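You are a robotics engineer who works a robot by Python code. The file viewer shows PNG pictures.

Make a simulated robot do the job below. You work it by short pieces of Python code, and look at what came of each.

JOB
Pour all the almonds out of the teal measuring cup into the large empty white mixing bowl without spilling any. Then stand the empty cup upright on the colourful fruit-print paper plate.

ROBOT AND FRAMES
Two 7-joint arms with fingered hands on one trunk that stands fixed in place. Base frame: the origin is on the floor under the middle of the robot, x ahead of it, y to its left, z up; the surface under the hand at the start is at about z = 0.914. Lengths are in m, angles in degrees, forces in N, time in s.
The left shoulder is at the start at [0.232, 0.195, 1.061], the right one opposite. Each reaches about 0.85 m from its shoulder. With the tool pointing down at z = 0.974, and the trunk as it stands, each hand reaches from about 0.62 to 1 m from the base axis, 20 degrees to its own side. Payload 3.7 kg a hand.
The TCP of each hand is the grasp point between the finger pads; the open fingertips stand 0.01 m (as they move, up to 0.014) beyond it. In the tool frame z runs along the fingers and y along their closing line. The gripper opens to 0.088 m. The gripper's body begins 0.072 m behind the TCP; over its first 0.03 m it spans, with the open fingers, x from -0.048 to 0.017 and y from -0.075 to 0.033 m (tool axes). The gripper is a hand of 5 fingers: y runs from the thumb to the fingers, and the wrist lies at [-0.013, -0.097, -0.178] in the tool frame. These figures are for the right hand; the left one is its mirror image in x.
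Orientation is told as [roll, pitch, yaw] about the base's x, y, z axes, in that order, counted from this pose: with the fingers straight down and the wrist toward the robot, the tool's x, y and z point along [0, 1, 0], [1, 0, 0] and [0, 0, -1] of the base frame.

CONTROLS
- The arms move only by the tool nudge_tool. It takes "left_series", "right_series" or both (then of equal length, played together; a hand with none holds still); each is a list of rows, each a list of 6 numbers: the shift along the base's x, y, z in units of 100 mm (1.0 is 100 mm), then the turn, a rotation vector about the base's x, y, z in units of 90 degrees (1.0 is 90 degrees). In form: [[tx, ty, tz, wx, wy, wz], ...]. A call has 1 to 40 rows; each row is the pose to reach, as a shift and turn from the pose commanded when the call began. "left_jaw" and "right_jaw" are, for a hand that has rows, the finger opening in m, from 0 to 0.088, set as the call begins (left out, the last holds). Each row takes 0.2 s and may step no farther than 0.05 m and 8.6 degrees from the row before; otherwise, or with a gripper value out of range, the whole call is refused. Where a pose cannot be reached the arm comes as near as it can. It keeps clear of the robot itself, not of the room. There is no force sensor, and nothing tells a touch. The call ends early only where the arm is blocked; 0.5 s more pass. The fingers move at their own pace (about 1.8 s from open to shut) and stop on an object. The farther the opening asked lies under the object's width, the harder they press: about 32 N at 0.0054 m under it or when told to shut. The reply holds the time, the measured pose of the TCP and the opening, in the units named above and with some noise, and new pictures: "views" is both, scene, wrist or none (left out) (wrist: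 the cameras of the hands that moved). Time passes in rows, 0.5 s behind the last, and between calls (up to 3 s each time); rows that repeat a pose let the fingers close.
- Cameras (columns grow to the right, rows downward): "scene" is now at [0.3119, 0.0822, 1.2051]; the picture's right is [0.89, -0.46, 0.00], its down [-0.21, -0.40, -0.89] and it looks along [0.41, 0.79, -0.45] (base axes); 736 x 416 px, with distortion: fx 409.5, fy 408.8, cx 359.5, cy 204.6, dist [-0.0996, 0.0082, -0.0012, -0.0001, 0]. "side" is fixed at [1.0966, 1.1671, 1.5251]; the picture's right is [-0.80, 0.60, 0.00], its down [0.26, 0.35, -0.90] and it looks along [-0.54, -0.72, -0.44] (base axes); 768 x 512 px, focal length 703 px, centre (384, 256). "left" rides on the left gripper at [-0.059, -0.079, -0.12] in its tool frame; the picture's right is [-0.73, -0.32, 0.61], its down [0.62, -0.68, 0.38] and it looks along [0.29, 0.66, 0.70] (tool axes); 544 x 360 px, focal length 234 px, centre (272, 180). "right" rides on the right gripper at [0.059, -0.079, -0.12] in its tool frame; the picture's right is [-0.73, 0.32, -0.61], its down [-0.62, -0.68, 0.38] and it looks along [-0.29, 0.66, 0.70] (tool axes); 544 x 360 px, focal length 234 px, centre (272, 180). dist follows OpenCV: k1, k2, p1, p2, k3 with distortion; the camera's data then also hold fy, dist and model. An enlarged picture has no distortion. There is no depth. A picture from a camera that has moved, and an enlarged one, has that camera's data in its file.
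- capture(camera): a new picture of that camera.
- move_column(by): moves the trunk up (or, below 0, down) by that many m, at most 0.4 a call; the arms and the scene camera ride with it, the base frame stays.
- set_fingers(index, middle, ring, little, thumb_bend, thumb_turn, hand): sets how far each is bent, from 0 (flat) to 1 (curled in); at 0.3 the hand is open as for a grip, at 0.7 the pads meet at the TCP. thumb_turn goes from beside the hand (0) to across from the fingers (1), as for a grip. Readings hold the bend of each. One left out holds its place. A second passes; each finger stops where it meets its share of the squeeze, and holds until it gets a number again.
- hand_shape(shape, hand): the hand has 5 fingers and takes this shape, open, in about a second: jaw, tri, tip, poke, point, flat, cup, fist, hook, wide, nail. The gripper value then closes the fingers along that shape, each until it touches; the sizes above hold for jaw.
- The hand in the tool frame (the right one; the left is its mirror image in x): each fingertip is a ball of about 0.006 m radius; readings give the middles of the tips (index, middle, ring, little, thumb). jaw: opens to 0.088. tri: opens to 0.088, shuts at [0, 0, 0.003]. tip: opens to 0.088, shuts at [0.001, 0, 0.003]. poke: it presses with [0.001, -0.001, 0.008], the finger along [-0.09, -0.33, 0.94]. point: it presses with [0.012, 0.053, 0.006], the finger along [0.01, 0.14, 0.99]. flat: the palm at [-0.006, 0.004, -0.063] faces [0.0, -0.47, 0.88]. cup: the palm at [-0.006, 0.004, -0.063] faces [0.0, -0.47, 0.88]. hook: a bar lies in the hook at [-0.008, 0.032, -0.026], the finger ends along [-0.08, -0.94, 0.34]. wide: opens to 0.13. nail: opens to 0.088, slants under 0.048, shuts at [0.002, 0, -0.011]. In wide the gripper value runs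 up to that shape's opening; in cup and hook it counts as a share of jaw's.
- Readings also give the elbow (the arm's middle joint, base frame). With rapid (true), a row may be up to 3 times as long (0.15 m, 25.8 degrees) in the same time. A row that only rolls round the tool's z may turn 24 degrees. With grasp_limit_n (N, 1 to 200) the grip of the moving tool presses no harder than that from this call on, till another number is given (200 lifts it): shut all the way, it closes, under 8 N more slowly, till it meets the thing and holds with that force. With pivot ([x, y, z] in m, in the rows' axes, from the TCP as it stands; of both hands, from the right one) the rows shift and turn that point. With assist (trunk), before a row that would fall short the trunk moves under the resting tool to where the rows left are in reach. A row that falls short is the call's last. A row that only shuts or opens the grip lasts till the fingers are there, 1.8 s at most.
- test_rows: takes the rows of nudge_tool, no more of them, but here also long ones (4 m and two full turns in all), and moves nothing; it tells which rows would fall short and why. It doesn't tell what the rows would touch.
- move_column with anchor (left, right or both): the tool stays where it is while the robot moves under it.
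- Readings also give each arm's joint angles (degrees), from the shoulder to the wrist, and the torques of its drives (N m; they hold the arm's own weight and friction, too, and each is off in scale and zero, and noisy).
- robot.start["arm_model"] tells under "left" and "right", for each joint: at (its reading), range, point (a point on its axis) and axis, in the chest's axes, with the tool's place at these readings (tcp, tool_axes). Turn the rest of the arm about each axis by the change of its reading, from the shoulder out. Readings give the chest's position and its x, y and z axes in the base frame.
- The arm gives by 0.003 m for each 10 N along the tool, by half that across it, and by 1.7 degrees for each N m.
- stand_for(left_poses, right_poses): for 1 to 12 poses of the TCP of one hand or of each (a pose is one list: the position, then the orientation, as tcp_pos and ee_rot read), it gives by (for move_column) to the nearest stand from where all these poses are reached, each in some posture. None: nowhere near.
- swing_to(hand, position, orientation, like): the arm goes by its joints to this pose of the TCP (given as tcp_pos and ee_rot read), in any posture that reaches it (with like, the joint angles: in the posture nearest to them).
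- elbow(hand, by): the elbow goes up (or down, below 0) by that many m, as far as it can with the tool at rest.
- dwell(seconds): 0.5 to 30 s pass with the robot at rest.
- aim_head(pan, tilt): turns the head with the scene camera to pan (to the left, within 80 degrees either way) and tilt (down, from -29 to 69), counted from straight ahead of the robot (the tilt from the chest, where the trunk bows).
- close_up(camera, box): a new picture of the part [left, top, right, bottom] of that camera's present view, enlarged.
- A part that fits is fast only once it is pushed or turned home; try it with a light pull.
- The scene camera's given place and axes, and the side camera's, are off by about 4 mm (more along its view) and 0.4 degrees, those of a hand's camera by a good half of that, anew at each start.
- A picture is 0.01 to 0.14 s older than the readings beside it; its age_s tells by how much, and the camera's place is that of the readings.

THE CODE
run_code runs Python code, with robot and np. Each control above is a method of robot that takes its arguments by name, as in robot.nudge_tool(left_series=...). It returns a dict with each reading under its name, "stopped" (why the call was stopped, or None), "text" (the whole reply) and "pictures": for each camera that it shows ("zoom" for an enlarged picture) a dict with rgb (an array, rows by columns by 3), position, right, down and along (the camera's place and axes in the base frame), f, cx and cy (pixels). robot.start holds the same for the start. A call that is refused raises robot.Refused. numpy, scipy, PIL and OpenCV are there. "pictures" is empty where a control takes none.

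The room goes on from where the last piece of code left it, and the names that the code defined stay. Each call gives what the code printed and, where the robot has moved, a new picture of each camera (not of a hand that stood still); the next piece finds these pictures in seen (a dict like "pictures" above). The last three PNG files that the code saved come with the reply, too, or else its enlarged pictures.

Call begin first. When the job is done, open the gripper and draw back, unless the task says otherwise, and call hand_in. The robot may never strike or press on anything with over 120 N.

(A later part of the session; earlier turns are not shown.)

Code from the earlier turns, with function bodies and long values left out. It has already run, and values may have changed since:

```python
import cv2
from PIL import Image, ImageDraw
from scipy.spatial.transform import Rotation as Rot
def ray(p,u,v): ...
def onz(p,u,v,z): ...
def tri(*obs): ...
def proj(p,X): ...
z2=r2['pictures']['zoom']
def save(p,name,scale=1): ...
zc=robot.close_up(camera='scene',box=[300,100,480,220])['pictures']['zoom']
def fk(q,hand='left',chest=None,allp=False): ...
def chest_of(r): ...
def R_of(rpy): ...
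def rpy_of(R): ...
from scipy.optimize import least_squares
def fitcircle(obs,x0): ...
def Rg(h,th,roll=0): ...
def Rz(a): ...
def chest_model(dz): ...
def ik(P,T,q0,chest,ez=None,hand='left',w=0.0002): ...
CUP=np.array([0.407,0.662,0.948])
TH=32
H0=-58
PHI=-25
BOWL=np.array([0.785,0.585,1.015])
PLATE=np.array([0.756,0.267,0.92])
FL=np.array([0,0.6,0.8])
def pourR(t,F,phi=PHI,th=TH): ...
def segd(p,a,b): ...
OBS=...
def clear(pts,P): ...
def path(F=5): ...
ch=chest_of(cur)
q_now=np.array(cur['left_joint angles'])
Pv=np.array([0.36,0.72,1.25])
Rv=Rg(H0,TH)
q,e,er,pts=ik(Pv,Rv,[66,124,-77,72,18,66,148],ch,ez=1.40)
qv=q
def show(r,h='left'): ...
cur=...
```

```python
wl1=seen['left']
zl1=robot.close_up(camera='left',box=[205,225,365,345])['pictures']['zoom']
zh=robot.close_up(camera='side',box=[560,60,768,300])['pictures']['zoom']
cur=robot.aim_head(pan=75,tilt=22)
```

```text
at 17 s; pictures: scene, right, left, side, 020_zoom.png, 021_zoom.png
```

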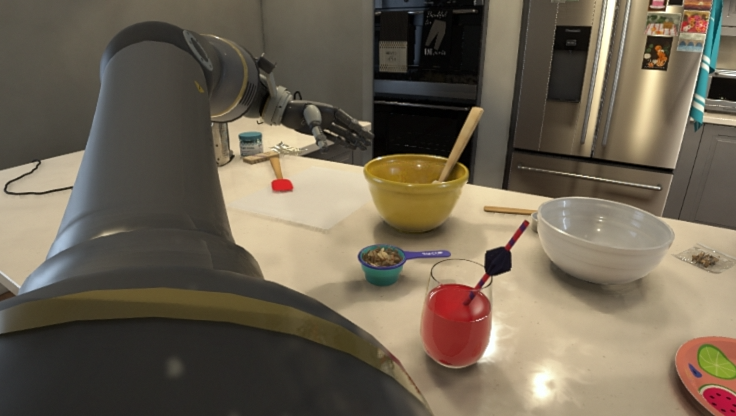

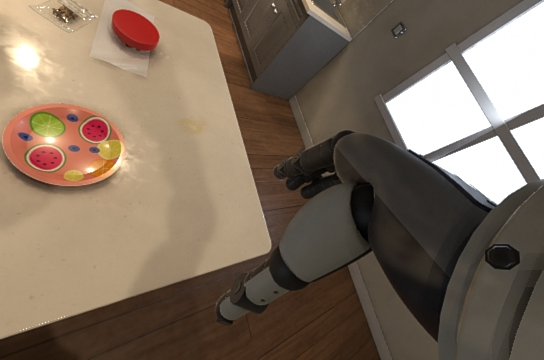

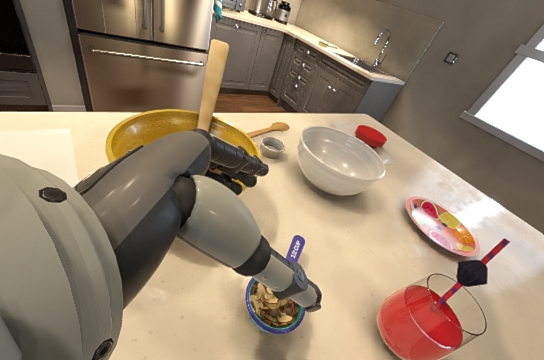

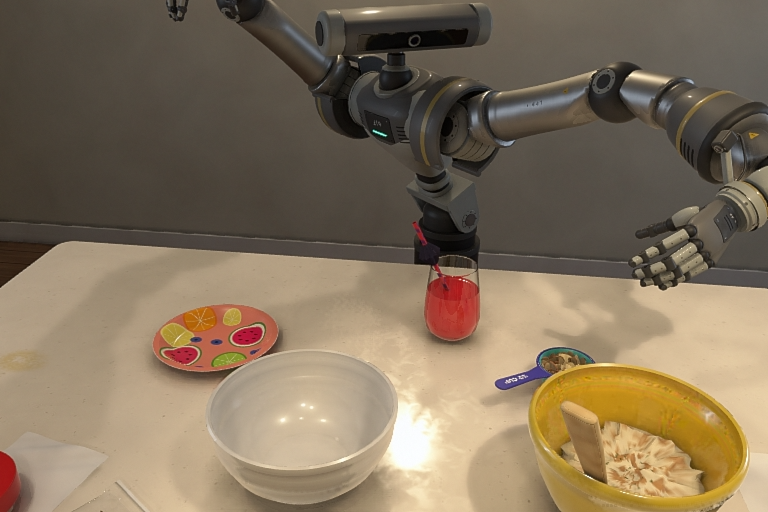

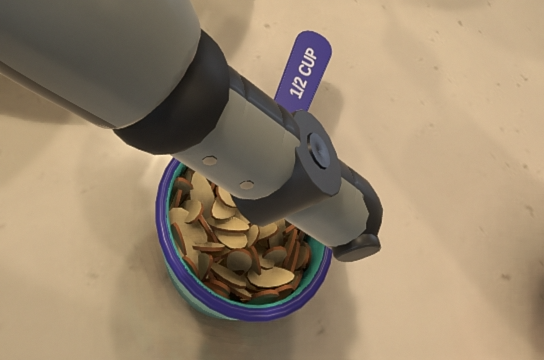

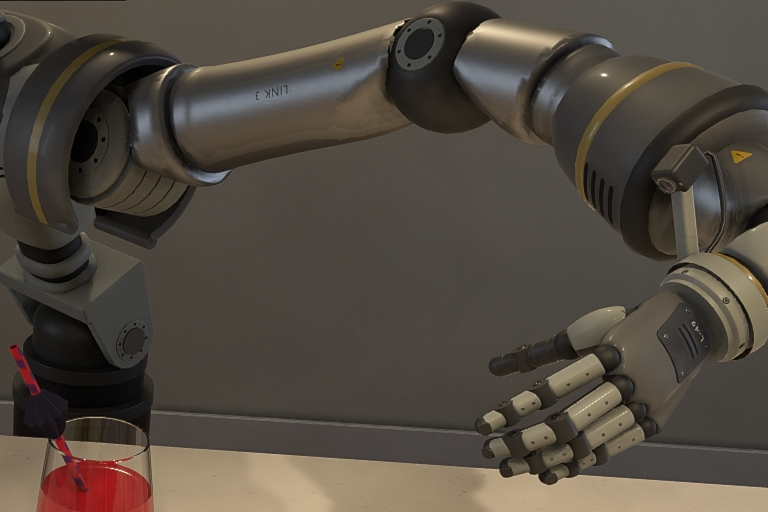

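```python
show(cur)
from scipy.spatial.transform import Slerp
CMD={'left':[np.array(cur['left_tcp_pos']),R_of(cur['left_ee_rot'])],'right':[np.array(cur['right_tcp_pos']),R_of(cur['right_ee_rot'])]}
def rows_for(poses,hand='left'):
    P0,T0=CMD[hand]
    return [list(map(float,np.r_[(P-P0)*10,Rot.from_matrix(T@T0.T).as_rotvec()/(np.pi/2)])) for P,T in poses]
def interp(P1,T1,hand='left',step=0.02,ang=4,start=None,smooth=True):
    P0,T0=start or CMD[hand];P1=np.array(P1,float)
    rv=Rot.from_matrix(T1@T0.T).as_rotvec()
    n=max(np.linalg.norm(P1-P0)/step,np.degrees(np.linalg.norm(rv))/ang)
    n=max(1,int(np.ceil(n*(1.5 if smooth else 1))))
    ss=np.arange(1,n+1)/n
    if smooth: ss=3*ss**2-2*ss**3
    return [(P0+(P1-P0)*s,Rot.from_rotvec(rv*s).as_matrix()@T0) for s in ss]
def play(poses,hand='left',**kw):
    global cur
    for i in range(0,len(poses),40):
        seg=poses[i:i+40]
        cur=robot.nudge_tool(**{hand+'_series':rows_for(seg,hand)},**kw)
        CMD[hand]=[np.array(seg[-1][0]),seg[-1][1]]
        dp=np.array(cur[hand+'_tcp_pos'])-CMD[hand][0];da=np.degrees(Rot.from_matrix(R_of(cur[hand+'_ee_rot'])@CMD[hand][1].T).as_rotvec())
        if cur['stopped'] is not None or np.linalg.norm(dp)>0.008 or np.linalg.norm(da)>4:
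            print('!! OFF',cur['text']);show(cur,hand)
            CMD[hand]=[np.array(cur[hand+'_tcp_pos']),R_of(cur[hand+'_ee_rot'])]
            raise RuntimeError('move fell short')
    show(cur,hand);print('   err',dp,da.round(1))
    return cur
def go(P,T=None,hand='left',step=0.025,ang=5,**kw):
    return play(interp(P,CMD[hand][1] if T is None else T,hand,step,ang),hand,**kw)
def test(poses,hand='left'):
    r=robot.test_rows(**{hand+'_series':rows_for(poses,hand)});print(r['text'])
go([0.33,0.74,1.06],Rg(H0,TH))
zl2=robot.close_up(camera='left',box=[200,150,420,320])['pictures']['zoom']
```

```text
t 17.5 stopped None tcp [0.3595, 0.7192, 1.1401] [-57.8, -0.2, 32.1] open 0.0876 q [43.4, 118.4, -77.9, 45.6, 34.8, 86.9, 146.7] elbow [0.1354, 0.5021, 1.2646] chest [0.1547, -0.0, 1.1466]
   bend [0.3, 0.3, 0.3, 0.3, 0.3, 0.97] tq [-0.49, 19.11, 3.04, -5.04, 0.75, 0.26, -0.04]
t 19.1 stopped None tcp [0.3314, 0.7406, 1.0587] [-58.2, 0.2, 32.1] open 0.0876 q [51.3, 107.5, -91.4, 34.9, 37.1, 91.3, 141.5] elbow [0.1404, 0.5221, 1.2005] chest [0.1546, -0.0001, 1.1466]
   bend [0.3, 0.3, 0.3, 0.3, 0.3, 0.97] tq [-1.48, 18.42, 2.46, -5.38, 0.66, 0.36, 0.0]
   err [ 0.0014  0.0006 -0.0013] [-0.3  0.1  0.1]
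at 19 s; pictures: scene, left, side, 025_zoom.png
```

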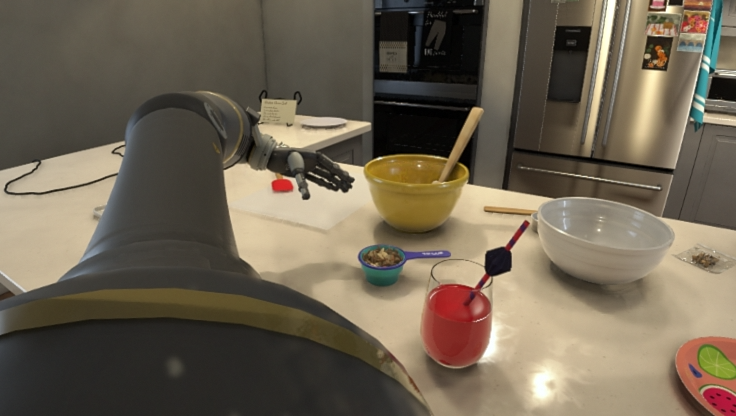

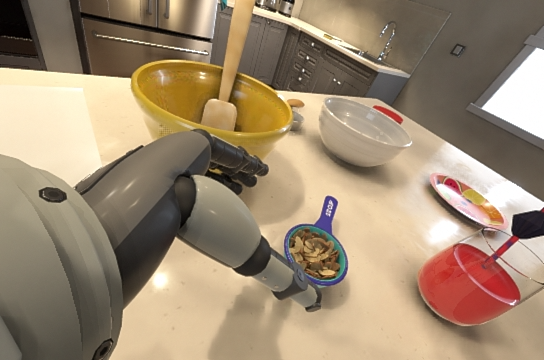

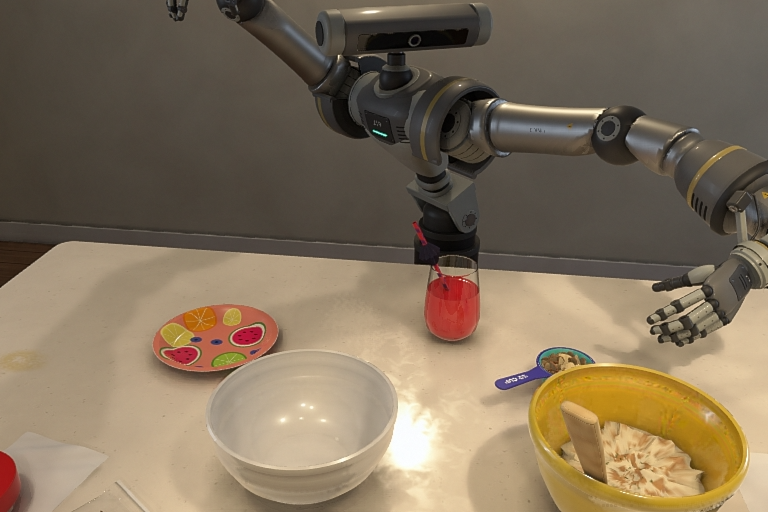

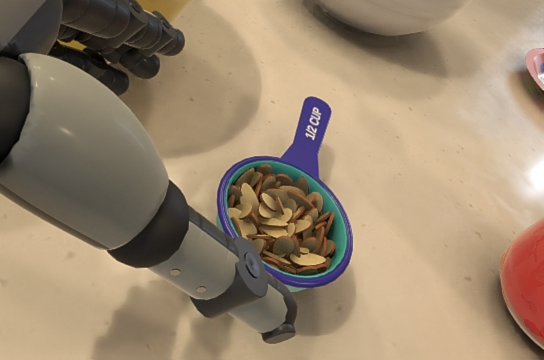

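```python
def circ(c,r,n=60,R=np.eye(3)):
    t=np.linspace(0,2*np.pi,n);return np.array(c)+np.stack([r*np.cos(t),r*np.sin(t),0*t],1)@R.T
def overlay(p,curves,name,scale=2,dots=()):
    im=Image.fromarray(p['rgb']).resize((p['rgb'].shape[1]*scale,p['rgb'].shape[0]*scale),Image.LANCZOS);d=ImageDraw.Draw(im)
    for c in curves:
        uv=(proj(p,c)+0.5)*scale; d.line([tuple(x) for x in uv],fill=(255,0,0),width=1)
    for X in dots:
        u,v=(proj(p,X)[0]+0.5)*scale; d.ellipse([u-3,v-3,u+3,v+3],outline=(0,255,0))
    im.save(name)
def rim_pts(p,c0,r0,skip=None):
    # outer edge of the purple flange along radial lines
    hsv=cv2.cvtColor(p['rgb'],cv2.COLOR_RGB2HSV).astype(int)
    m=((hsv[...,0]>105)&(hsv[...,0]<145)&(hsv[...,1]>90)&(hsv[...,2]>35))
    out=[]
    for a in np.arange(0,360,6):
        if abs((a+10+180)%360-180)<35: continue
        rr=np.arange(r0-0.012,r0+0.012,0.0002)
        X=np.array(c0)+np.stack([rr*np.cos(np.radians(a)),rr*np.sin(np.radians(a)),0*rr],1)
        uv=proj(p,X);ij=np.round(uv).astype(int)
        ok=(ij[:,0]>=0)&(ij[:,0]<m.shape[1])&(ij[:,1]>=0)&(ij[:,1]<m.shape[0])
        if not ok.all(): continue
        k=np.where(m[ij[:,1],ij[:,0]])[0]
        if len(k)>=12 and k[-1]<len(rr)-2 and k[-1]-k[0]<len(k)+8: out.append(tuple(uv[k[-1]]))
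    return out
o1=rim_pts(zl1,[0.407,0.662,0.959],0.042);o2=rim_pts(zl2,[0.407,0.662,0.959],0.042)
print(len(o1),len(o2))
def fitfixed(p,pts,z):
    X=np.array([onz(p,u,v,z) for u,v in pts])
    s=least_squares(lambda x:np.hypot(X[:,0]-x[0],X[:,1]-x[1])-x[2],[X[:,0].mean(),X[:,1].mean(),0.04],loss='soft_l1',f_scale=0.0005);return s.x,np.abs(s.fun).mean()
for z in [0.955,0.959,0.963]:
    print(z,fitfixed(zl1,o1,z),fitfixed(zl2,o2,z),fitfixed(zc,rim_pts(zc,[0.407,0.662,0.959],0.042),z))
print(tri((zl1,305,73),(zl2,314,123),(zc,511,171),(z2,198,333)))
print('handle end',onz(zl2,316,97,0.961),onz(zl1,315,31,0.961))
c=[0.407,0.662]
overlay(zl2,[circ(c+[0.959],0.042)],'o1.png')
overlay(zc,[circ(c+[0.959],0.042),circ(c+[0.936],0.0345),circ(c+[0.914],0.028)],'o2.png')
```

```text
17 27
0.955 (array([0.4077, 0.6732, 0.0404]), np.float64(0.0001191728924970835)) (array([0.4075, 0.6728, 0.0405]), np.float64(0.0003004782038372633)) (array([0.414 , 0.6752, 0.0434]), np.float64(0.000643872274939521))
0.959 (array([0.4056, 0.674 , 0.0399]), np.float64(0.00011759226223000619)) (array([0.4042, 0.6744, 0.0398]), np.float64(0.0002950272471904036)) (array([0.4119, 0.6656, 0.0427]), np.float64(0.0006335319857900686))
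0.963 (array([0.4035, 0.6749, 0.0393]), np.float64(0.00011601174636443147)) (array([0.4009, 0.676 , 0.039 ]), np.float64(0.000289575683431118)) (array([0.4098, 0.6561, 0.042 ]), np.float64(0.0006231883717754193))
(array([0.4937, 0.6544, 0.9588]), [0.0036200185283537206, 0.003959788792247941, 0.004897256014694343, 0.00525758599410642])
handle end [0.5146 0.6577 0.961 ] [0.5185 0.6558 0.961 ]
at 19 s; pictures: o1.png, o2.png
```

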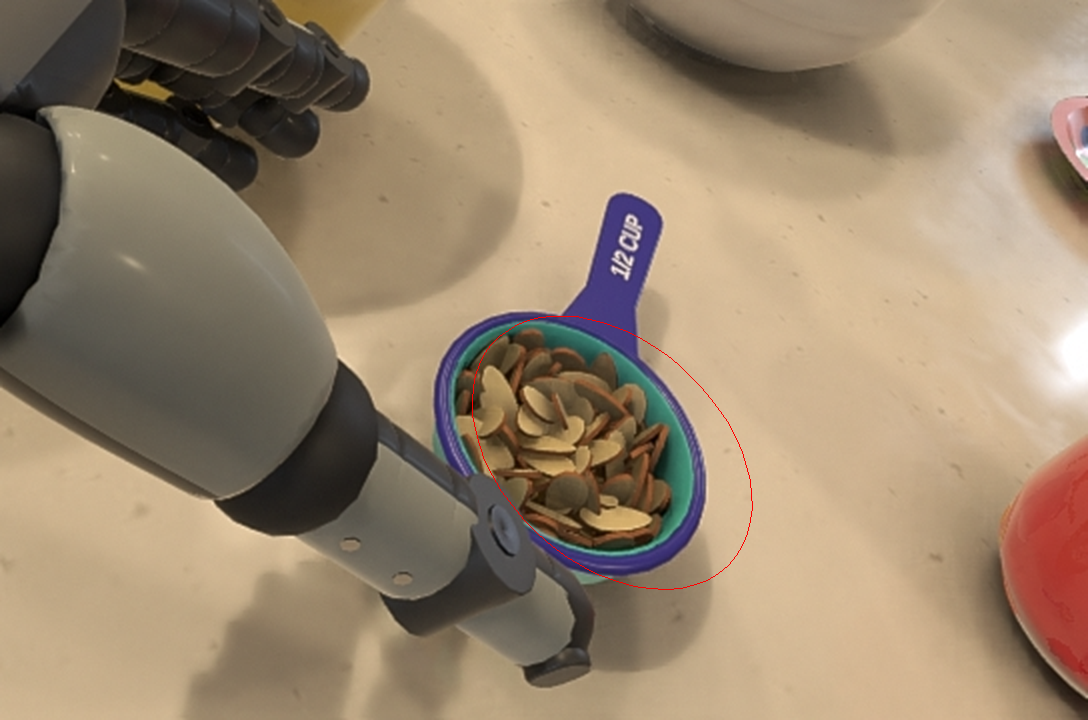

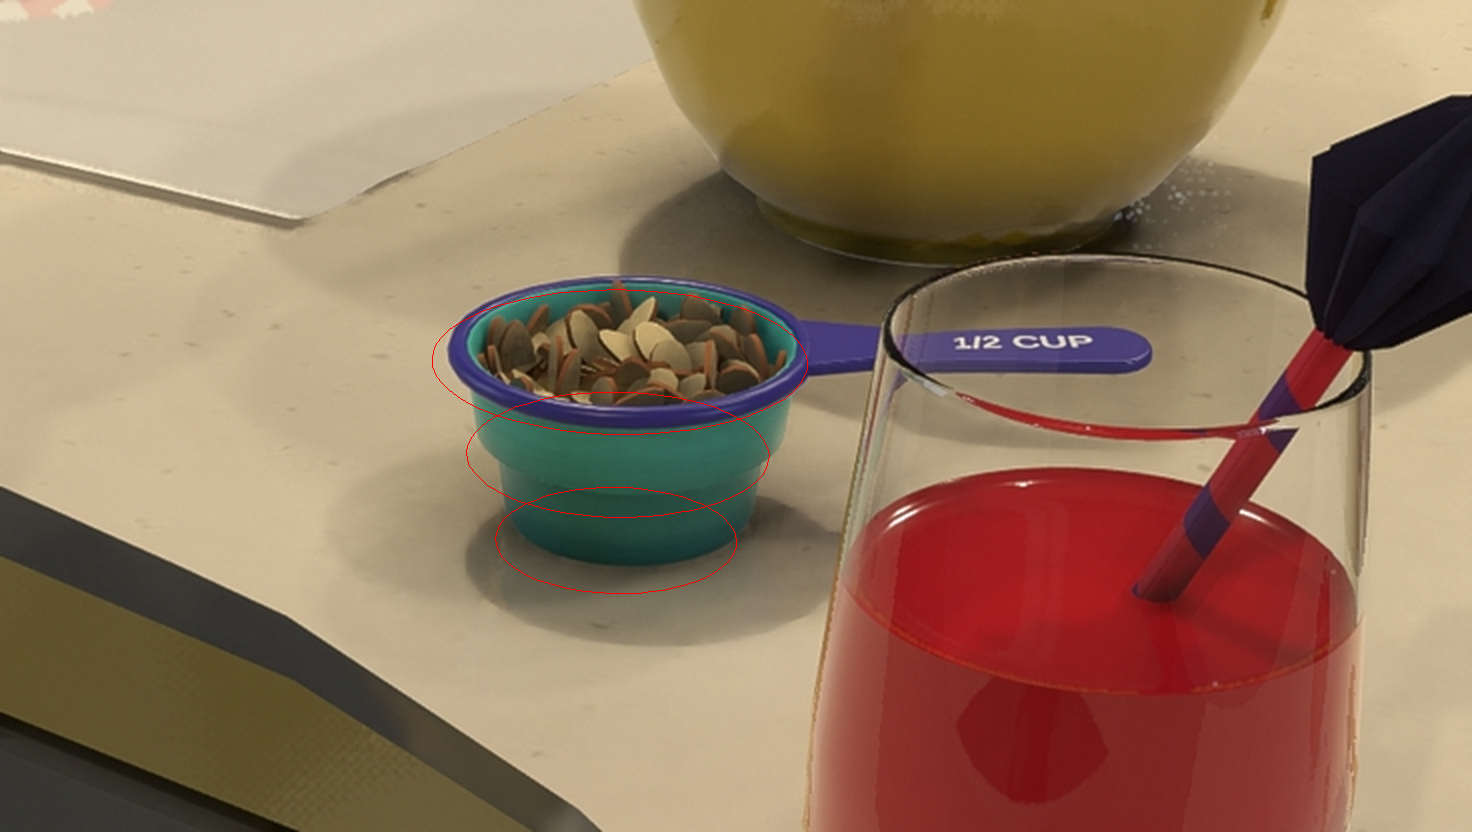

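```python
def tips(r,h='left'):
    return np.array(r[h+'_tcp_pos'])+np.array(r[h+'_fingertips'])@R_of(r[h+'_ee_rot']).T
zl3=robot.close_up(camera='left',box=[190,130,400,330])['pictures']['zoom']
zs3=robot.close_up(camera='scene',box=[270,140,450,300])['pictures']['zoom']
def ballc(p,X,r=0.006):
    d=X-p['position'];d/=np.linalg.norm(d);a=np.cross(d,[0,0,1]);a/=np.linalg.norm(a);b=np.cross(d,a)
    return circ(X,r,R=np.stack([a,b,d],1))
c=[0.407,0.673]
overlay(zl3,[circ(c+[0.955],0.0405)]+[ballc(zl3,X) for X in tips(cur)],'o1.png')
overlay(zs3,[circ(c+[0.955],0.0405),circ(c+[0.914],0.028)]+[ballc(zs3,X) for X in tips(cur)],'o2.png')
c=[0.4125,0.675]
overlay(zc,[circ(c+[0.9555],0.0415),circ(c+[0.936],0.0345),circ(c+[0.914],0.028)],'o3.png')
```

```text
at 19 s; pictures: o1.png, o2.png, o3.png
```

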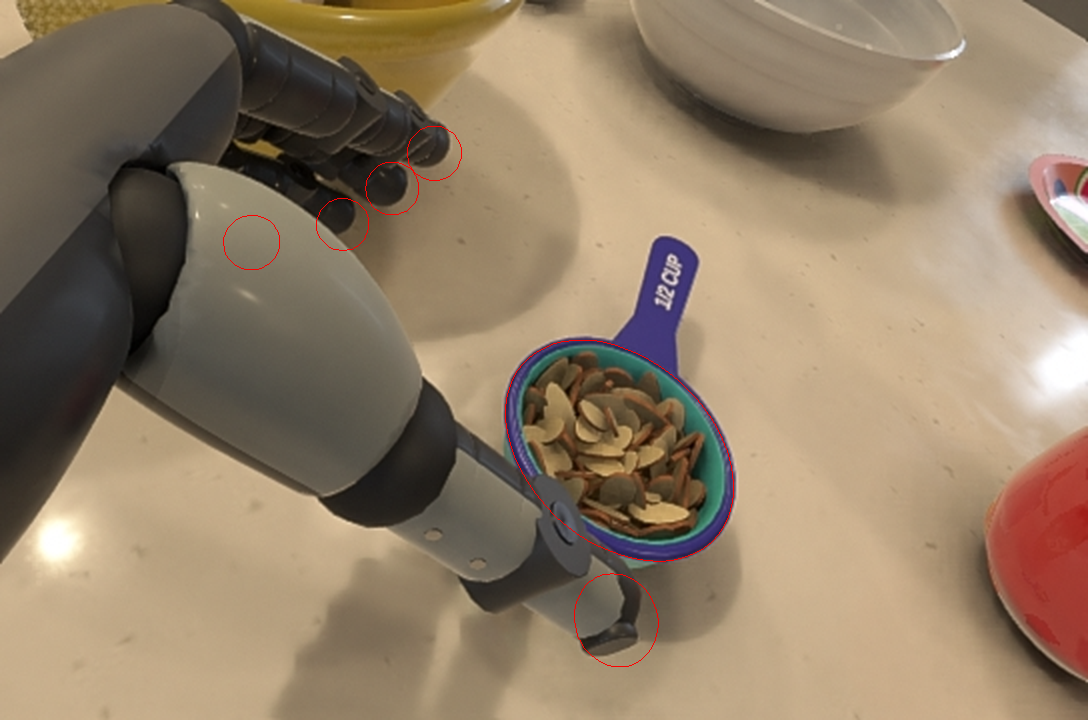

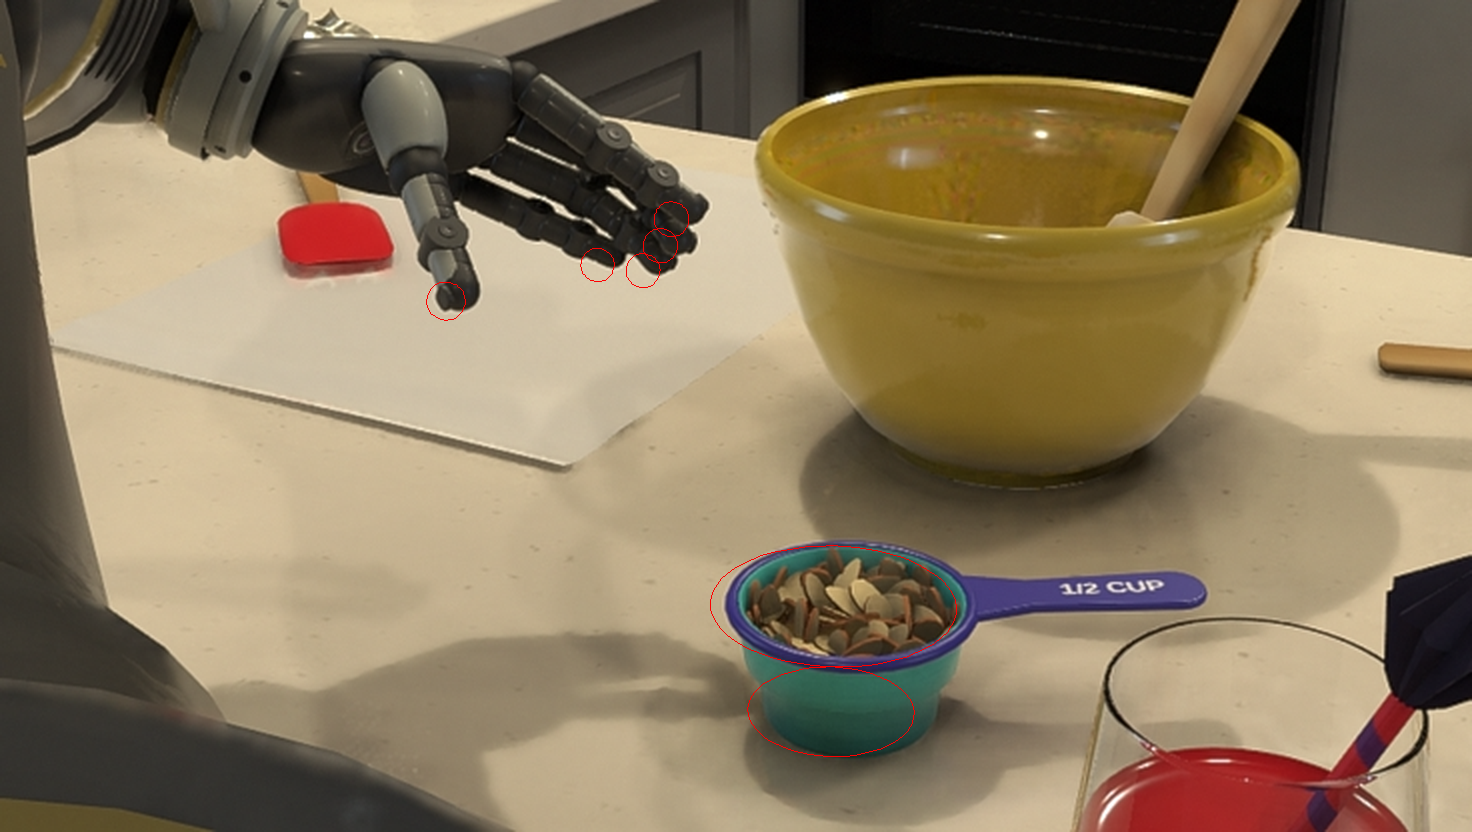

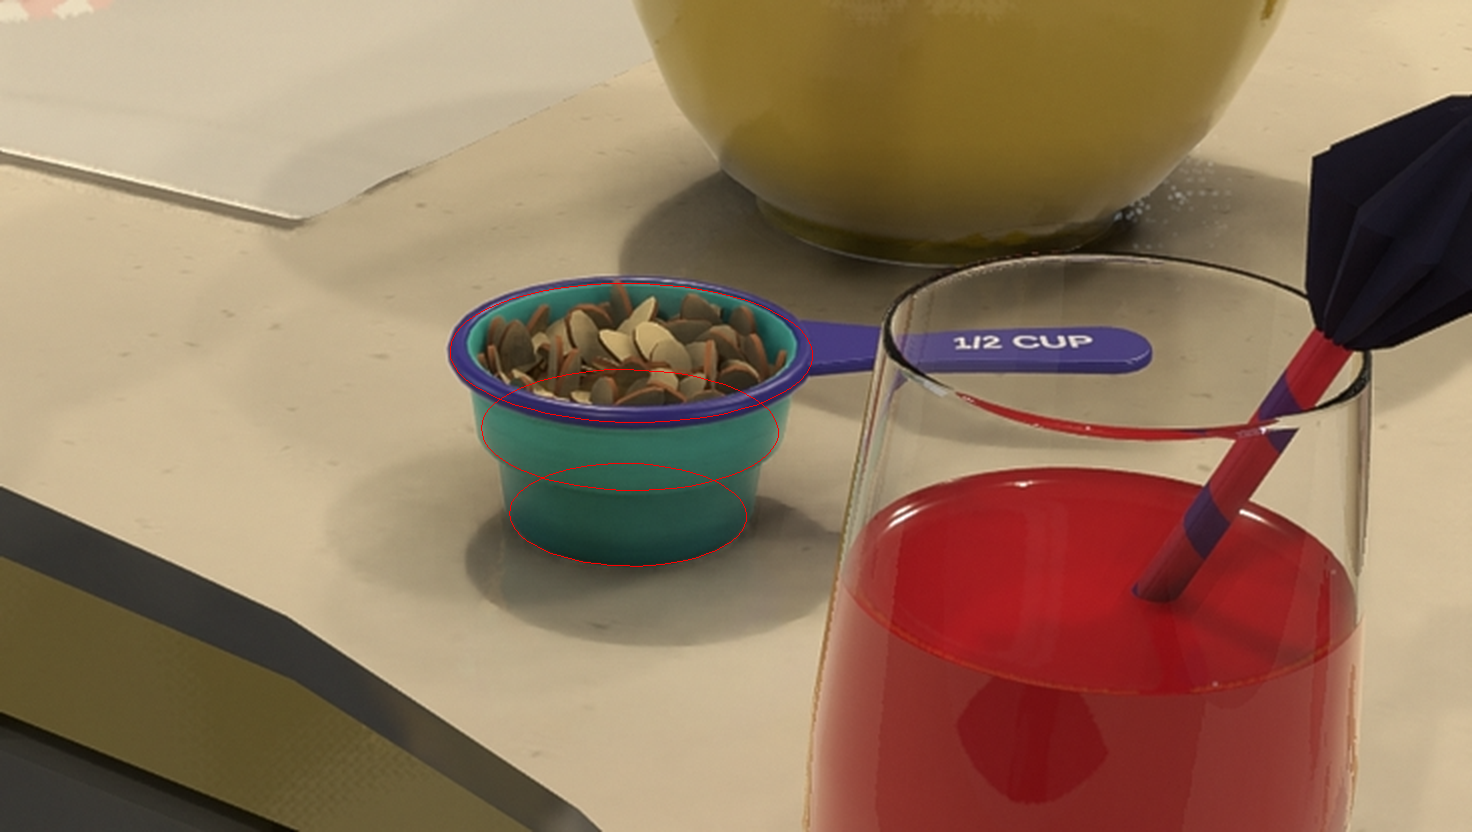

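```python
cur=robot.hand_shape(shape='tri',hand='left');print(cur['left_fingertips'],cur['left_opening'],cur['left_bend'])
go(CMD['left'][0],left_jaw=0.072);cur=robot.dwell(seconds=0.6);print(cur['left_fingertips'],cur['left_opening'],cur['left_bend'])
zs4=robot.close_up(camera='scene',box=[270,140,380,210])['pictures']['zoom']
zs5=robot.close_up(camera='side',box=[630,240,768,355])['pictures']['zoom']
TH=36;H0=-58;PHI=-25
GZ=0.0315
def spheres():
    S=[]
    for x,y,z in cur['left_fingertips']: S.append(([x,y,z],0.007,'tip'))
    for x in (-0.008,0.012,0.04):
        S.append(([x,0.05,-0.03],0.009,'fing'));S.append(([x,0.025,-0.065],0.012,'knuck'))
        S.append(([x,-0.015,-0.09],0.018,'palm'))
    S.append(([0,-0.045,-0.035],0.01,'thumb'));S.append(([0,-0.035,-0.07],0.016,'thumb'))
    S.append(([0.013,-0.05,-0.115],0.04,'flange'));S.append(([0.013,-0.097,-0.178],0.068,'wrist'))
    S.append(([-0.064,-0.086,-0.128],0.022,'cam'));S.append(([-0.035,-0.068,-0.125],0.01,'stalk'))
    return S
SP=spheres()
def cup_pts():
    # in the heading frame (TCP at origin)
    a=np.radians(-9-H0);u=np.array([np.cos(a),np.sin(a),0]);v=np.array([-u[1],u[0],0]);top=0.042-GZ
    L=[(X,0.002,'rim') for X in circ([0,0,top],0.04,24)]+[(X,0.001,'base') for X in circ([0,0,-GZ],0.028,16)]
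    L+=[(u*s+v*w+[0,0,top],0.002,'handle') for s in np.arange(0.045,0.116,0.01) for w in(-0.01,0.01)]
    return [(Rg(0,TH).T@X,r,n) for X,r,n in L]
ALL=SP+cup_pts()
def bowlclear(P,R,B=None):
    B=BOWL if B is None else B
    out={}
    for X,r,n in ALL:
        W=P+R@np.array(X);d=np.hypot(np.hypot(*(W[:2]-B[:2]))-0.108,max(0,W[2]-B[2]))-r-0.003
        out[n]=min(out.get(n,9),d)
    return sorted([(round(float(v),3),k) for k,v in out.items()])[:3]
def pourpose(t,F,z=1.08,back=0.02,phi=None):
    phi=PHI if phi is None else phi
    R,d,C=pourR(t,F,phi,TH)
    dl=np.array([np.cos(np.radians(phi)),np.sin(np.radians(phi)),0])
    lip=C@(dl*0.04+[0,0,0.012]);P=BOWL-back*d-lip;P[2]=z
    return P,R
ch=chest_of(cur);q=[0,126,-15,53,35,30,160]
for t in range(0,151,15):
    F=5-10*t/150
    P,R=pourpose(t,F);q,e,er,pts=ik(P,R,q,ch,ez=1.25)
    print(t,P.round(3),pourR(t,F,PHI,TH)[1].round(2),q.round(0),'%.3f %.1f'%(e,er),pts[3].round(2),'clr %.3f'%clear(pts,P),bowlclear(P,R))
```

```text
[[-0.0071, 0.0486, 0.0025], [0.0068, 0.0496, 0.0032], [0.021, -0.0073, -0.0419], [0.0301, -0.0066, -0.0461], [-0.0004, -0.0499, 0.0013]] 0.0864 [0.31, 0.3, 0.92, 0.91, 0.3, 0.97]
t 21.1 stopped None tcp [0.3313, 0.7408, 1.0585] [-58.2, 0.3, 32.1] open 0.0721 q [51.2, 107.4, -91.4, 34.8, 37.1, 91.4, 141.5] elbow [0.1406, 0.5215, 1.2018] chest [0.1546, -0.0, 1.1466]
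   bend [0.37, 0.38, 0.95, 0.96, 0.38, 0.98] tq [-1.1, 18.67, 2.4, -5.05, 0.69, 0.28, -0.03]
   err [ 0.0013  0.0008 -0.0015] [-0.3  0.1  0.1]
[[-0.007, 0.0417, 0.0044], [0.0076, 0.0422, 0.004], [0.0214, -0.0052, -0.046], [0.0304, -0.0065, -0.0521], [0.0, -0.0427, 0.0033]] 0.0733 [0.37, 0.38, 0.95, 0.96, 0.36, 0.98]
0 [0.758 0.638 1.08 ] [ 0.46 -0.89  0.  ] [-27. 130. -10.  45.  46.  34. 165.] 0.000 0.0 [0.36 0.45 1.25] clr 0.169 [(0.035, 'base'), (0.042, 'fing'), (0.05, 'tip')]
15 [0.766 0.644 1.08 ] [ 0.3  -0.95  0.  ] [-38. 135. -15.  28.  49.  45. 161.] 0.000 0.3 [0.39 0.44 1.22] clr 0.135 [(0.039, 'base'), (0.054, 'tip'), (0.059, 'fing')]
30 [0.778 0.645 1.08 ] [ 0.12 -0.99  0.  ] [-47. 136. -14.  14.  47.  49. 152.] 0.003 2.6 [0.4  0.43 1.18] clr 0.105 [(0.042, 'base'), (0.048, 'handle'), (0.06, 'tip')]
45 [0.79  0.642 1.08 ] [-0.08 -1.    0.  ] [-48. 137. -12.  13.  46.  48. 134.] 0.004 4.0 [0.41 0.43 1.18] clr 0.098 [(0.038, 'handle'), (0.044, 'base'), (0.06, 'tip')]
60 [0.798 0.634 1.08 ] [-0.27 -0.96  0.  ] [-48. 138. -10.  14.  47.  47. 114.] 0.002 2.4 [0.41 0.42 1.18] clr 0.096 [(0.03, 'handle'), (0.045, 'base'), (0.059, 'tip')]
75 [0.802 0.623 1.08 ] [-0.41 -0.91  0.  ] [-40. 139. -12.  29.  56.  42.  85.] 0.000 0.2 [0.41 0.42 1.22] clr 0.123 [(0.023, 'handle'), (0.048, 'base'), (0.06, 'tip')]
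90 [0.801 0.612 1.08 ] [-0.51 -0.86  0.  ] [-30. 135.  -4.  46.  61.  33.  51.] 0.000 0.0 [0.38 0.43 1.25] clr 0.145 [(0.019, 'handle'), (0.054, 'base'), (0.063, 'tip')]
105 [0.797 0.602 1.08 ] [-0.58 -0.81  0.  ] [-25. 128.   4.  57.  72.  28.  14.] 0.000 0.0 [0.35 0.46 1.25] clr 0.142 [(0.017, 'handle'), (0.045, 'cam'), (0.063, 'base')]
120 [0.791 0.593 1.08 ] [-0.62 -0.79  0.  ] [-24. 126.   2.  65.  94.  36. -21.] 0.000 0.0 [0.34 0.46 1.25] clr 0.129 [(0.019, 'handle'), (0.026, 'cam'), (0.048, 'stalk')]
135 [0.785 0.585 1.08 ] [-0.63 -0.78  0.  ] [-26. 129.  -4.  69. 109.  50. -43.] 0.000 0.0 [0.35 0.46 1.25] clr 0.113 [(0.017, 'cam'), (0.023, 'handle'), (0.028, 'stalk')]
150 [0.78  0.578 1.08 ] [-0.61 -0.79  0.  ] [-32. 136. -12.  70. 124.  68. -57.] 0.000 0.0 [0.38 0.43 1.24] clr 0.088 [(0.007, 'cam'), (0.013, 'flange'), (0.016, 'stalk')]
at 22 s; pictures: scene, left, side, 032_zoom.png, 033_zoom.png
```

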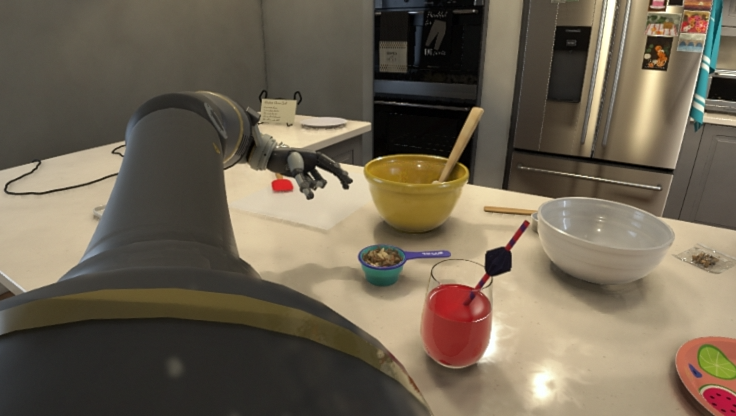

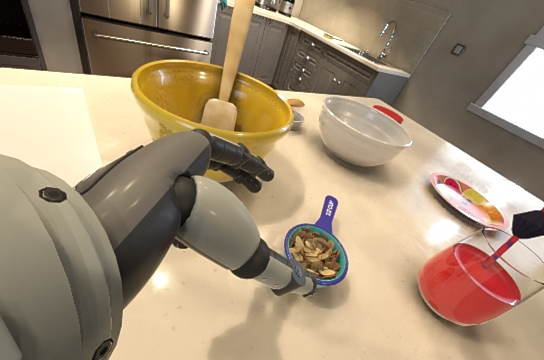

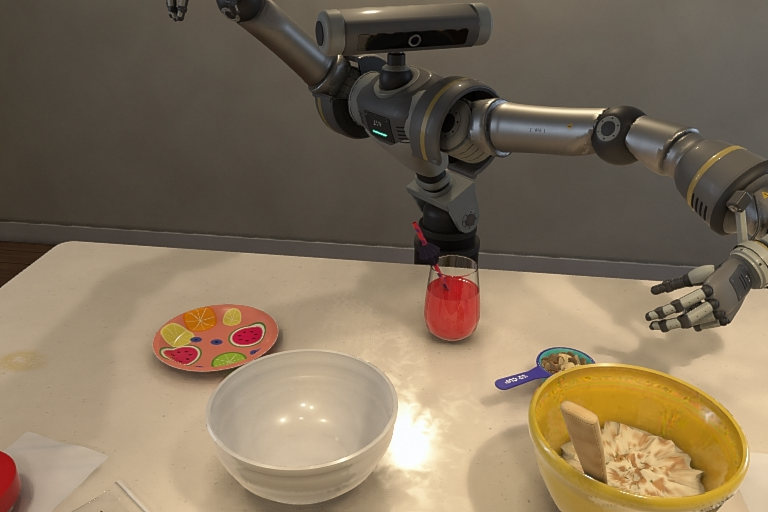

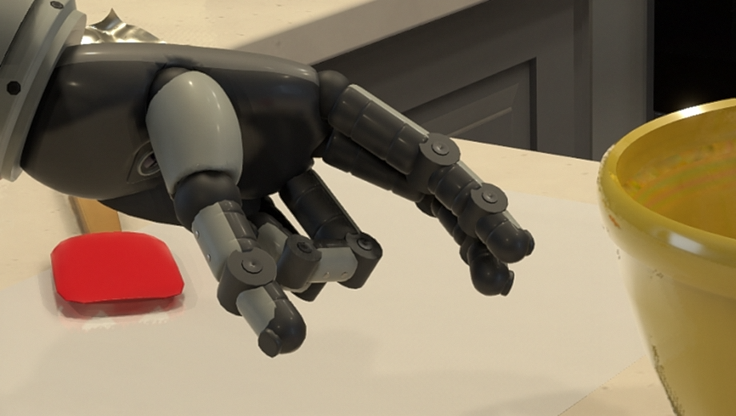

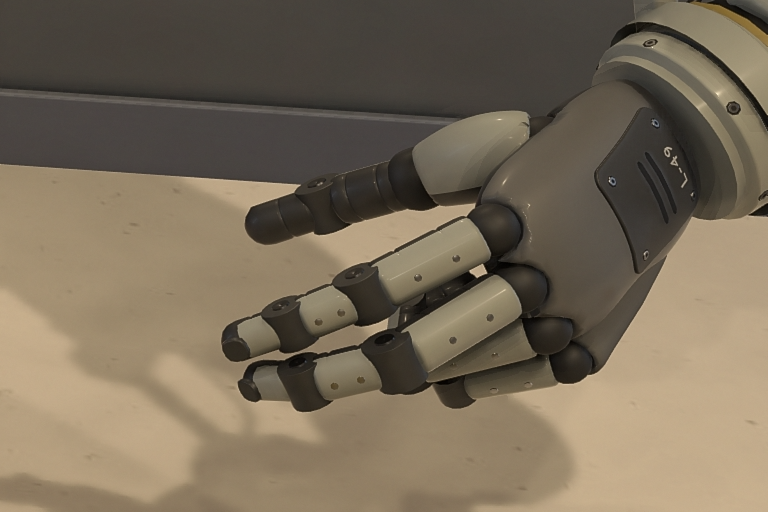

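```python
cur=robot.hand_shape(shape='jaw',hand='left');print(cur['left_fingertips'],cur['left_opening'])
H0=-60;SP=spheres();ALL=SP+cup_pts()
def sched(t):
    F=np.interp(t,[0,50,100,145],[12,20,5,-8]);phi=np.interp(t,[0,100,145],[-25,-25,-10]);z=np.interp(t,[0,60,105,145],[1.075,1.078,1.086,1.088])
    return pourpose(t,F,z,back=np.interp(t,[0,60,100,145],[0.03,0.025,0.015,0.005]),phi=phi)
for dz in (0.07,0.04):
  ch=chest_model(dz) if dz<0.07 else chest_of(cur);q=[0,126,-15,53,35,30,160];print(dz)
  for t in list(range(0,136,15))+[145]:
    P,R=sched(t);q,e,er,pts=ik(P,R,q,ch,ez=1.25)
    print(t,P.round(3),q.round(0),'%.3f %.1f'%(e,er),pts[3].round(2),'clr %.3f'%clear(pts,P),bowlclear(P,R))
```

```text
[[-0.0051, 0.0493, 0.0026], [0.0089, 0.0497, 0.0034], [0.0225, 0.0456, 0.0005], [0.0365, 0.0372, -0.0126], [0.0, -0.0501, 0.0009]] 0.0876
0.07
0 [0.746 0.643 1.075] [-18. 126.  -5.  56.  32.  19. 171.] 0.000 0.0 [0.33 0.47 1.26] clr 0.177 [(0.026, 'base'), (0.029, 'tip'), (0.042, 'fing')]
15 [0.752 0.647 1.076] [-23. 131.  -8.  49.  24.  24. 171.] 0.000 0.0 [0.35 0.45 1.26] clr 0.175 [(0.032, 'base'), (0.041, 'tip'), (0.056, 'handle')]
30 [0.761 0.649 1.076] [-27. 133.  -4.  43.  12.  27. 168.] 0.000 0.0 [0.37 0.44 1.25] clr 0.168 [(0.036, 'base'), (0.047, 'handle'), (0.051, 'tip')]
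45 [0.771 0.647 1.077] [-29. 134.  -1.  41.   3.  26. 159.] 0.000 0.0 [0.38 0.43 1.25] clr 0.162 [(0.038, 'base'), (0.038, 'handle'), (0.053, 'tip')]
60 [0.784 0.64  1.078] [-30. 134.   5.  41.   2.  23. 139.] 0.000 0.0 [0.38 0.43 1.25] clr 0.155 [(0.031, 'handle'), (0.04, 'base'), (0.052, 'tip')]
75 [0.794 0.627 1.081] [-28. 130.  13.  47.   1.  18. 114.] 0.000 0.0 [0.37 0.45 1.25] clr 0.153 [(0.027, 'handle'), (0.048, 'base'), (0.056, 'tip')]
90 [0.796 0.612 1.083] [-26. 124.  21.  56.  10.  11.  80.] 0.000 0.0 [0.34 0.47 1.24] clr 0.148 [(0.026, 'handle'), (0.058, 'base'), (0.061, 'tip')]
105 [0.793 0.598 1.086] [-24. 119.  22.  64.  52.  10.  19.] 0.000 0.1 [0.32 0.48 1.23] clr 0.140 [(0.024, 'handle'), (0.054, 'cam'), (0.067, 'tip')]
120 [0.786 0.586 1.087] [-19. 121.  10.  70.  84.  21. -25.] 0.000 0.0 [0.32 0.48 1.25] clr 0.132 [(0.018, 'handle'), (0.042, 'cam'), (0.065, 'stalk')]
135 [0.776 0.577 1.088] [-18. 122.   3.  73.  94.  35. -47.] 0.000 0.0 [0.31 0.48 1.25] clr 0.125 [(0.019, 'handle'), (0.035, 'cam'), (0.051, 'stalk')]
145 [0.768 0.572 1.088] [-20. 124.  -2.  74.  99.  47. -57.] 0.000 0.0 [0.32 0.47 1.25] clr 0.121 [(0.024, 'handle'), (0.032, 'cam'), (0.04, 'palm')]
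0.04
0 [0.746 0.643 1.075] [  1. 128. -16.  64.  33.  20. 171.] 0.000 0.0 [0.33 0.46 1.26] clr 0.176 [(0.026, 'base'), (0.029, 'tip'), (0.042, 'fing')]
15 [0.752 0.647 1.076] [ -4. 132. -16.  57.  23.  24. 171.] 0.000 0.0 [0.35 0.45 1.26] clr 0.174 [(0.032, 'base'), (0.041, 'tip'), (0.056, 'handle')]
30 [0.761 0.649 1.076] [ -7. 132. -10.  52.   7.  26. 170.] 0.000 0.0 [0.36 0.44 1.26] clr 0.170 [(0.036, 'base'), (0.047, 'handle'), (0.051, 'tip')]
45 [0.771 0.647 1.077] [ -9. 133.  -5.  51.  -6.  25. 164.] 0.000 0.0 [0.37 0.44 1.25] clr 0.165 [(0.038, 'base'), (0.038, 'handle'), (0.053, 'tip')]
60 [0.784 0.64  1.078] [-10. 132.  -0.  51.  -7.  22. 145.] 0.000 0.0 [0.37 0.44 1.25] clr 0.159 [(0.031, 'handle'), (0.04, 'base'), (0.052, 'tip')]
75 [0.794 0.627 1.081] [ -8. 129.   5.  56.  -5.  17. 120.] 0.000 0.0 [0.36 0.45 1.25] clr 0.155 [(0.027, 'handle'), (0.048, 'base'), (0.056, 'tip')]
90 [0.796 0.612 1.083] [ -5. 124.   8.  65.   8.  10.  84.] 0.000 0.1 [0.34 0.47 1.24] clr 0.148 [(0.026, 'handle'), (0.058, 'base'), (0.061, 'tip')]
105 [0.793 0.598 1.086] [ -1. 120.   6.  72.  56.  10.  18.] 0.000 0.1 [0.32 0.48 1.23] clr 0.140 [(0.024, 'handle'), (0.054, 'cam'), (0.067, 'tip')]
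120 [0.786 0.586 1.087] [  3. 123.  -4.  77.  86.  22. -24.] 0.000 0.0 [0.32 0.47 1.25] clr 0.131 [(0.018, 'handle'), (0.042, 'cam'), (0.065, 'stalk')]
135 [0.776 0.577 1.088] [  3. 124. -10.  81.  95.  36. -46.] 0.000 0.0 [0.32 0.47 1.25] clr 0.124 [(0.019, 'handle'), (0.035, 'cam'), (0.051, 'stalk')]
145 [0.768 0.572 1.088] [  1. 125. -14.  82.  99.  47. -57.] 0.000 0.0 [0.32 0.47 1.25] clr 0.120 [(0.024, 'handle'), (0.032, 'cam'), (0.04, 'palm')]
at 23 s; pictures: scene, left, side
```

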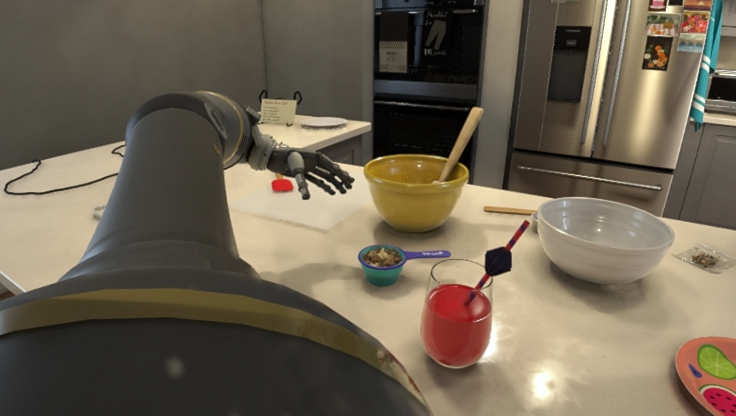

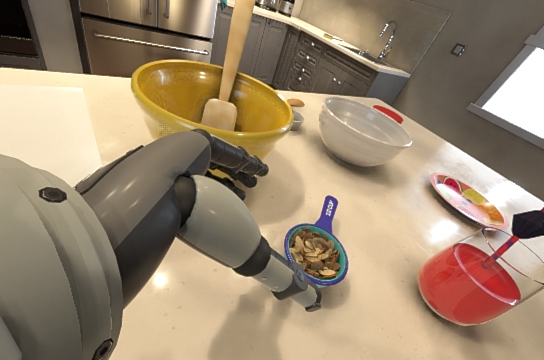

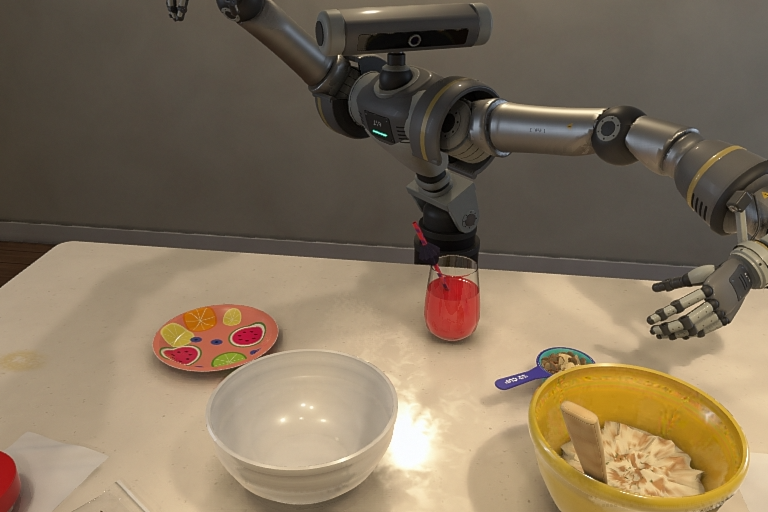

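```python
def sync():
    for h in('left','right'): CMD[h]=[np.array(cur[h+'_tcp_pos']),R_of(cur[h+'_ee_rot'])]
def armclear(r):
    p,t,pts,_=fk(r['left_joint angles'],'left',chest_of(r),True);return round(clear(pts,p),3)
def sched(t):
    F=np.interp(t,[0,50,100,145],[0,12,3,-8]);phi=np.interp(t,[0,100,145],[-25,-25,-10]);z=np.interp(t,[0,60,105,145],[1.075,1.078,1.086,1.088])
    return pourpose(t,F,z,back=np.interp(t,[0,60,100,145],[0.03,0.025,0.015,0.005]),phi=phi)
go([0.407,0.673,1.12],Rg(H0,TH),left_jaw=0.088)
cur=robot.move_column(by=-0.025);cur=robot.dwell(seconds=1);show(cur);sync()
P,R=sched(0)
go([0.58,0.66,1.09],pourR(0,-8,PHI,TH)[0]);print(armclear(cur))
wb1=robot.capture(camera='left')['pictures']['left']
zb3=robot.close_up(camera='left',box=[230,70,500,260])['pictures']['zoom']
test(interp(P,R)+[sched(t) for t in range(5,146,7)])
```

```text
t 24.5 stopped None tcp [0.4077, 0.6743, 1.1212] [-54.4, 0.4, 30.1] open 0.0876 q [40.8, 125.1, -71.6, 65.0, 32.4, 73.2, 141.4] elbow [0.136, 0.4833, 1.302] chest [0.1546, -0.0001, 1.1466]
   bend [0.3, 0.3, 0.3, 0.31, 0.3, 0.97] tq [0.46, 18.37, 4.04, -4.51, 0.76, 0.15, -0.02]
   err [0.0007 0.0013 0.0012] [-0.5  0.1  0.1]
t 26.5 stopped None tcp [0.4076, 0.6749, 1.0956] [-53.8, 0.3, 30.0] open 0.0876 q [47.1, 126.9, -75.6, 65.9, 33.8, 75.3, 139.3] elbow [0.1523, 0.477, 1.2784] chest [0.1784, 0.001, 1.1193]
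   bend [0.3, 0.3, 0.3, 0.31, 0.3, 0.97] tq [-0.38, 17.9, 3.67, -4.77, 0.68, 0.27, -0.04]
t 29.1 stopped None tcp [0.5786, 0.6587, 1.0905] [-54.5, 0.1, 39.0] open 0.0876 q [25.9, 123.6, -46.1, 66.6, 36.4, 51.6, 150.1] elbow [0.2256, 0.4831, 1.2732] chest [0.1783, 0.0011, 1.1194]
   bend [0.3, 0.3, 0.3, 0.31, 0.3, 0.97] tq [4.97, 18.59, 4.21, -5.01, 0.57, 0.04, -0.01]
   err [-0.0014 -0.0013  0.0005] [-0.5 -0.2 -0.2]
0.246
every row is in reach
left fingertips at the last pose, as now bent (base frame): [[0.794, 0.529, 1.087], [0.794, 0.53, 1.101], [0.791, 0.529, 1.115], [0.775, 0.525, 1.128], [0.745, 0.616, 1.082]]
at 29 s; pictures: scene, right, left, side, 042_zoom.png
```

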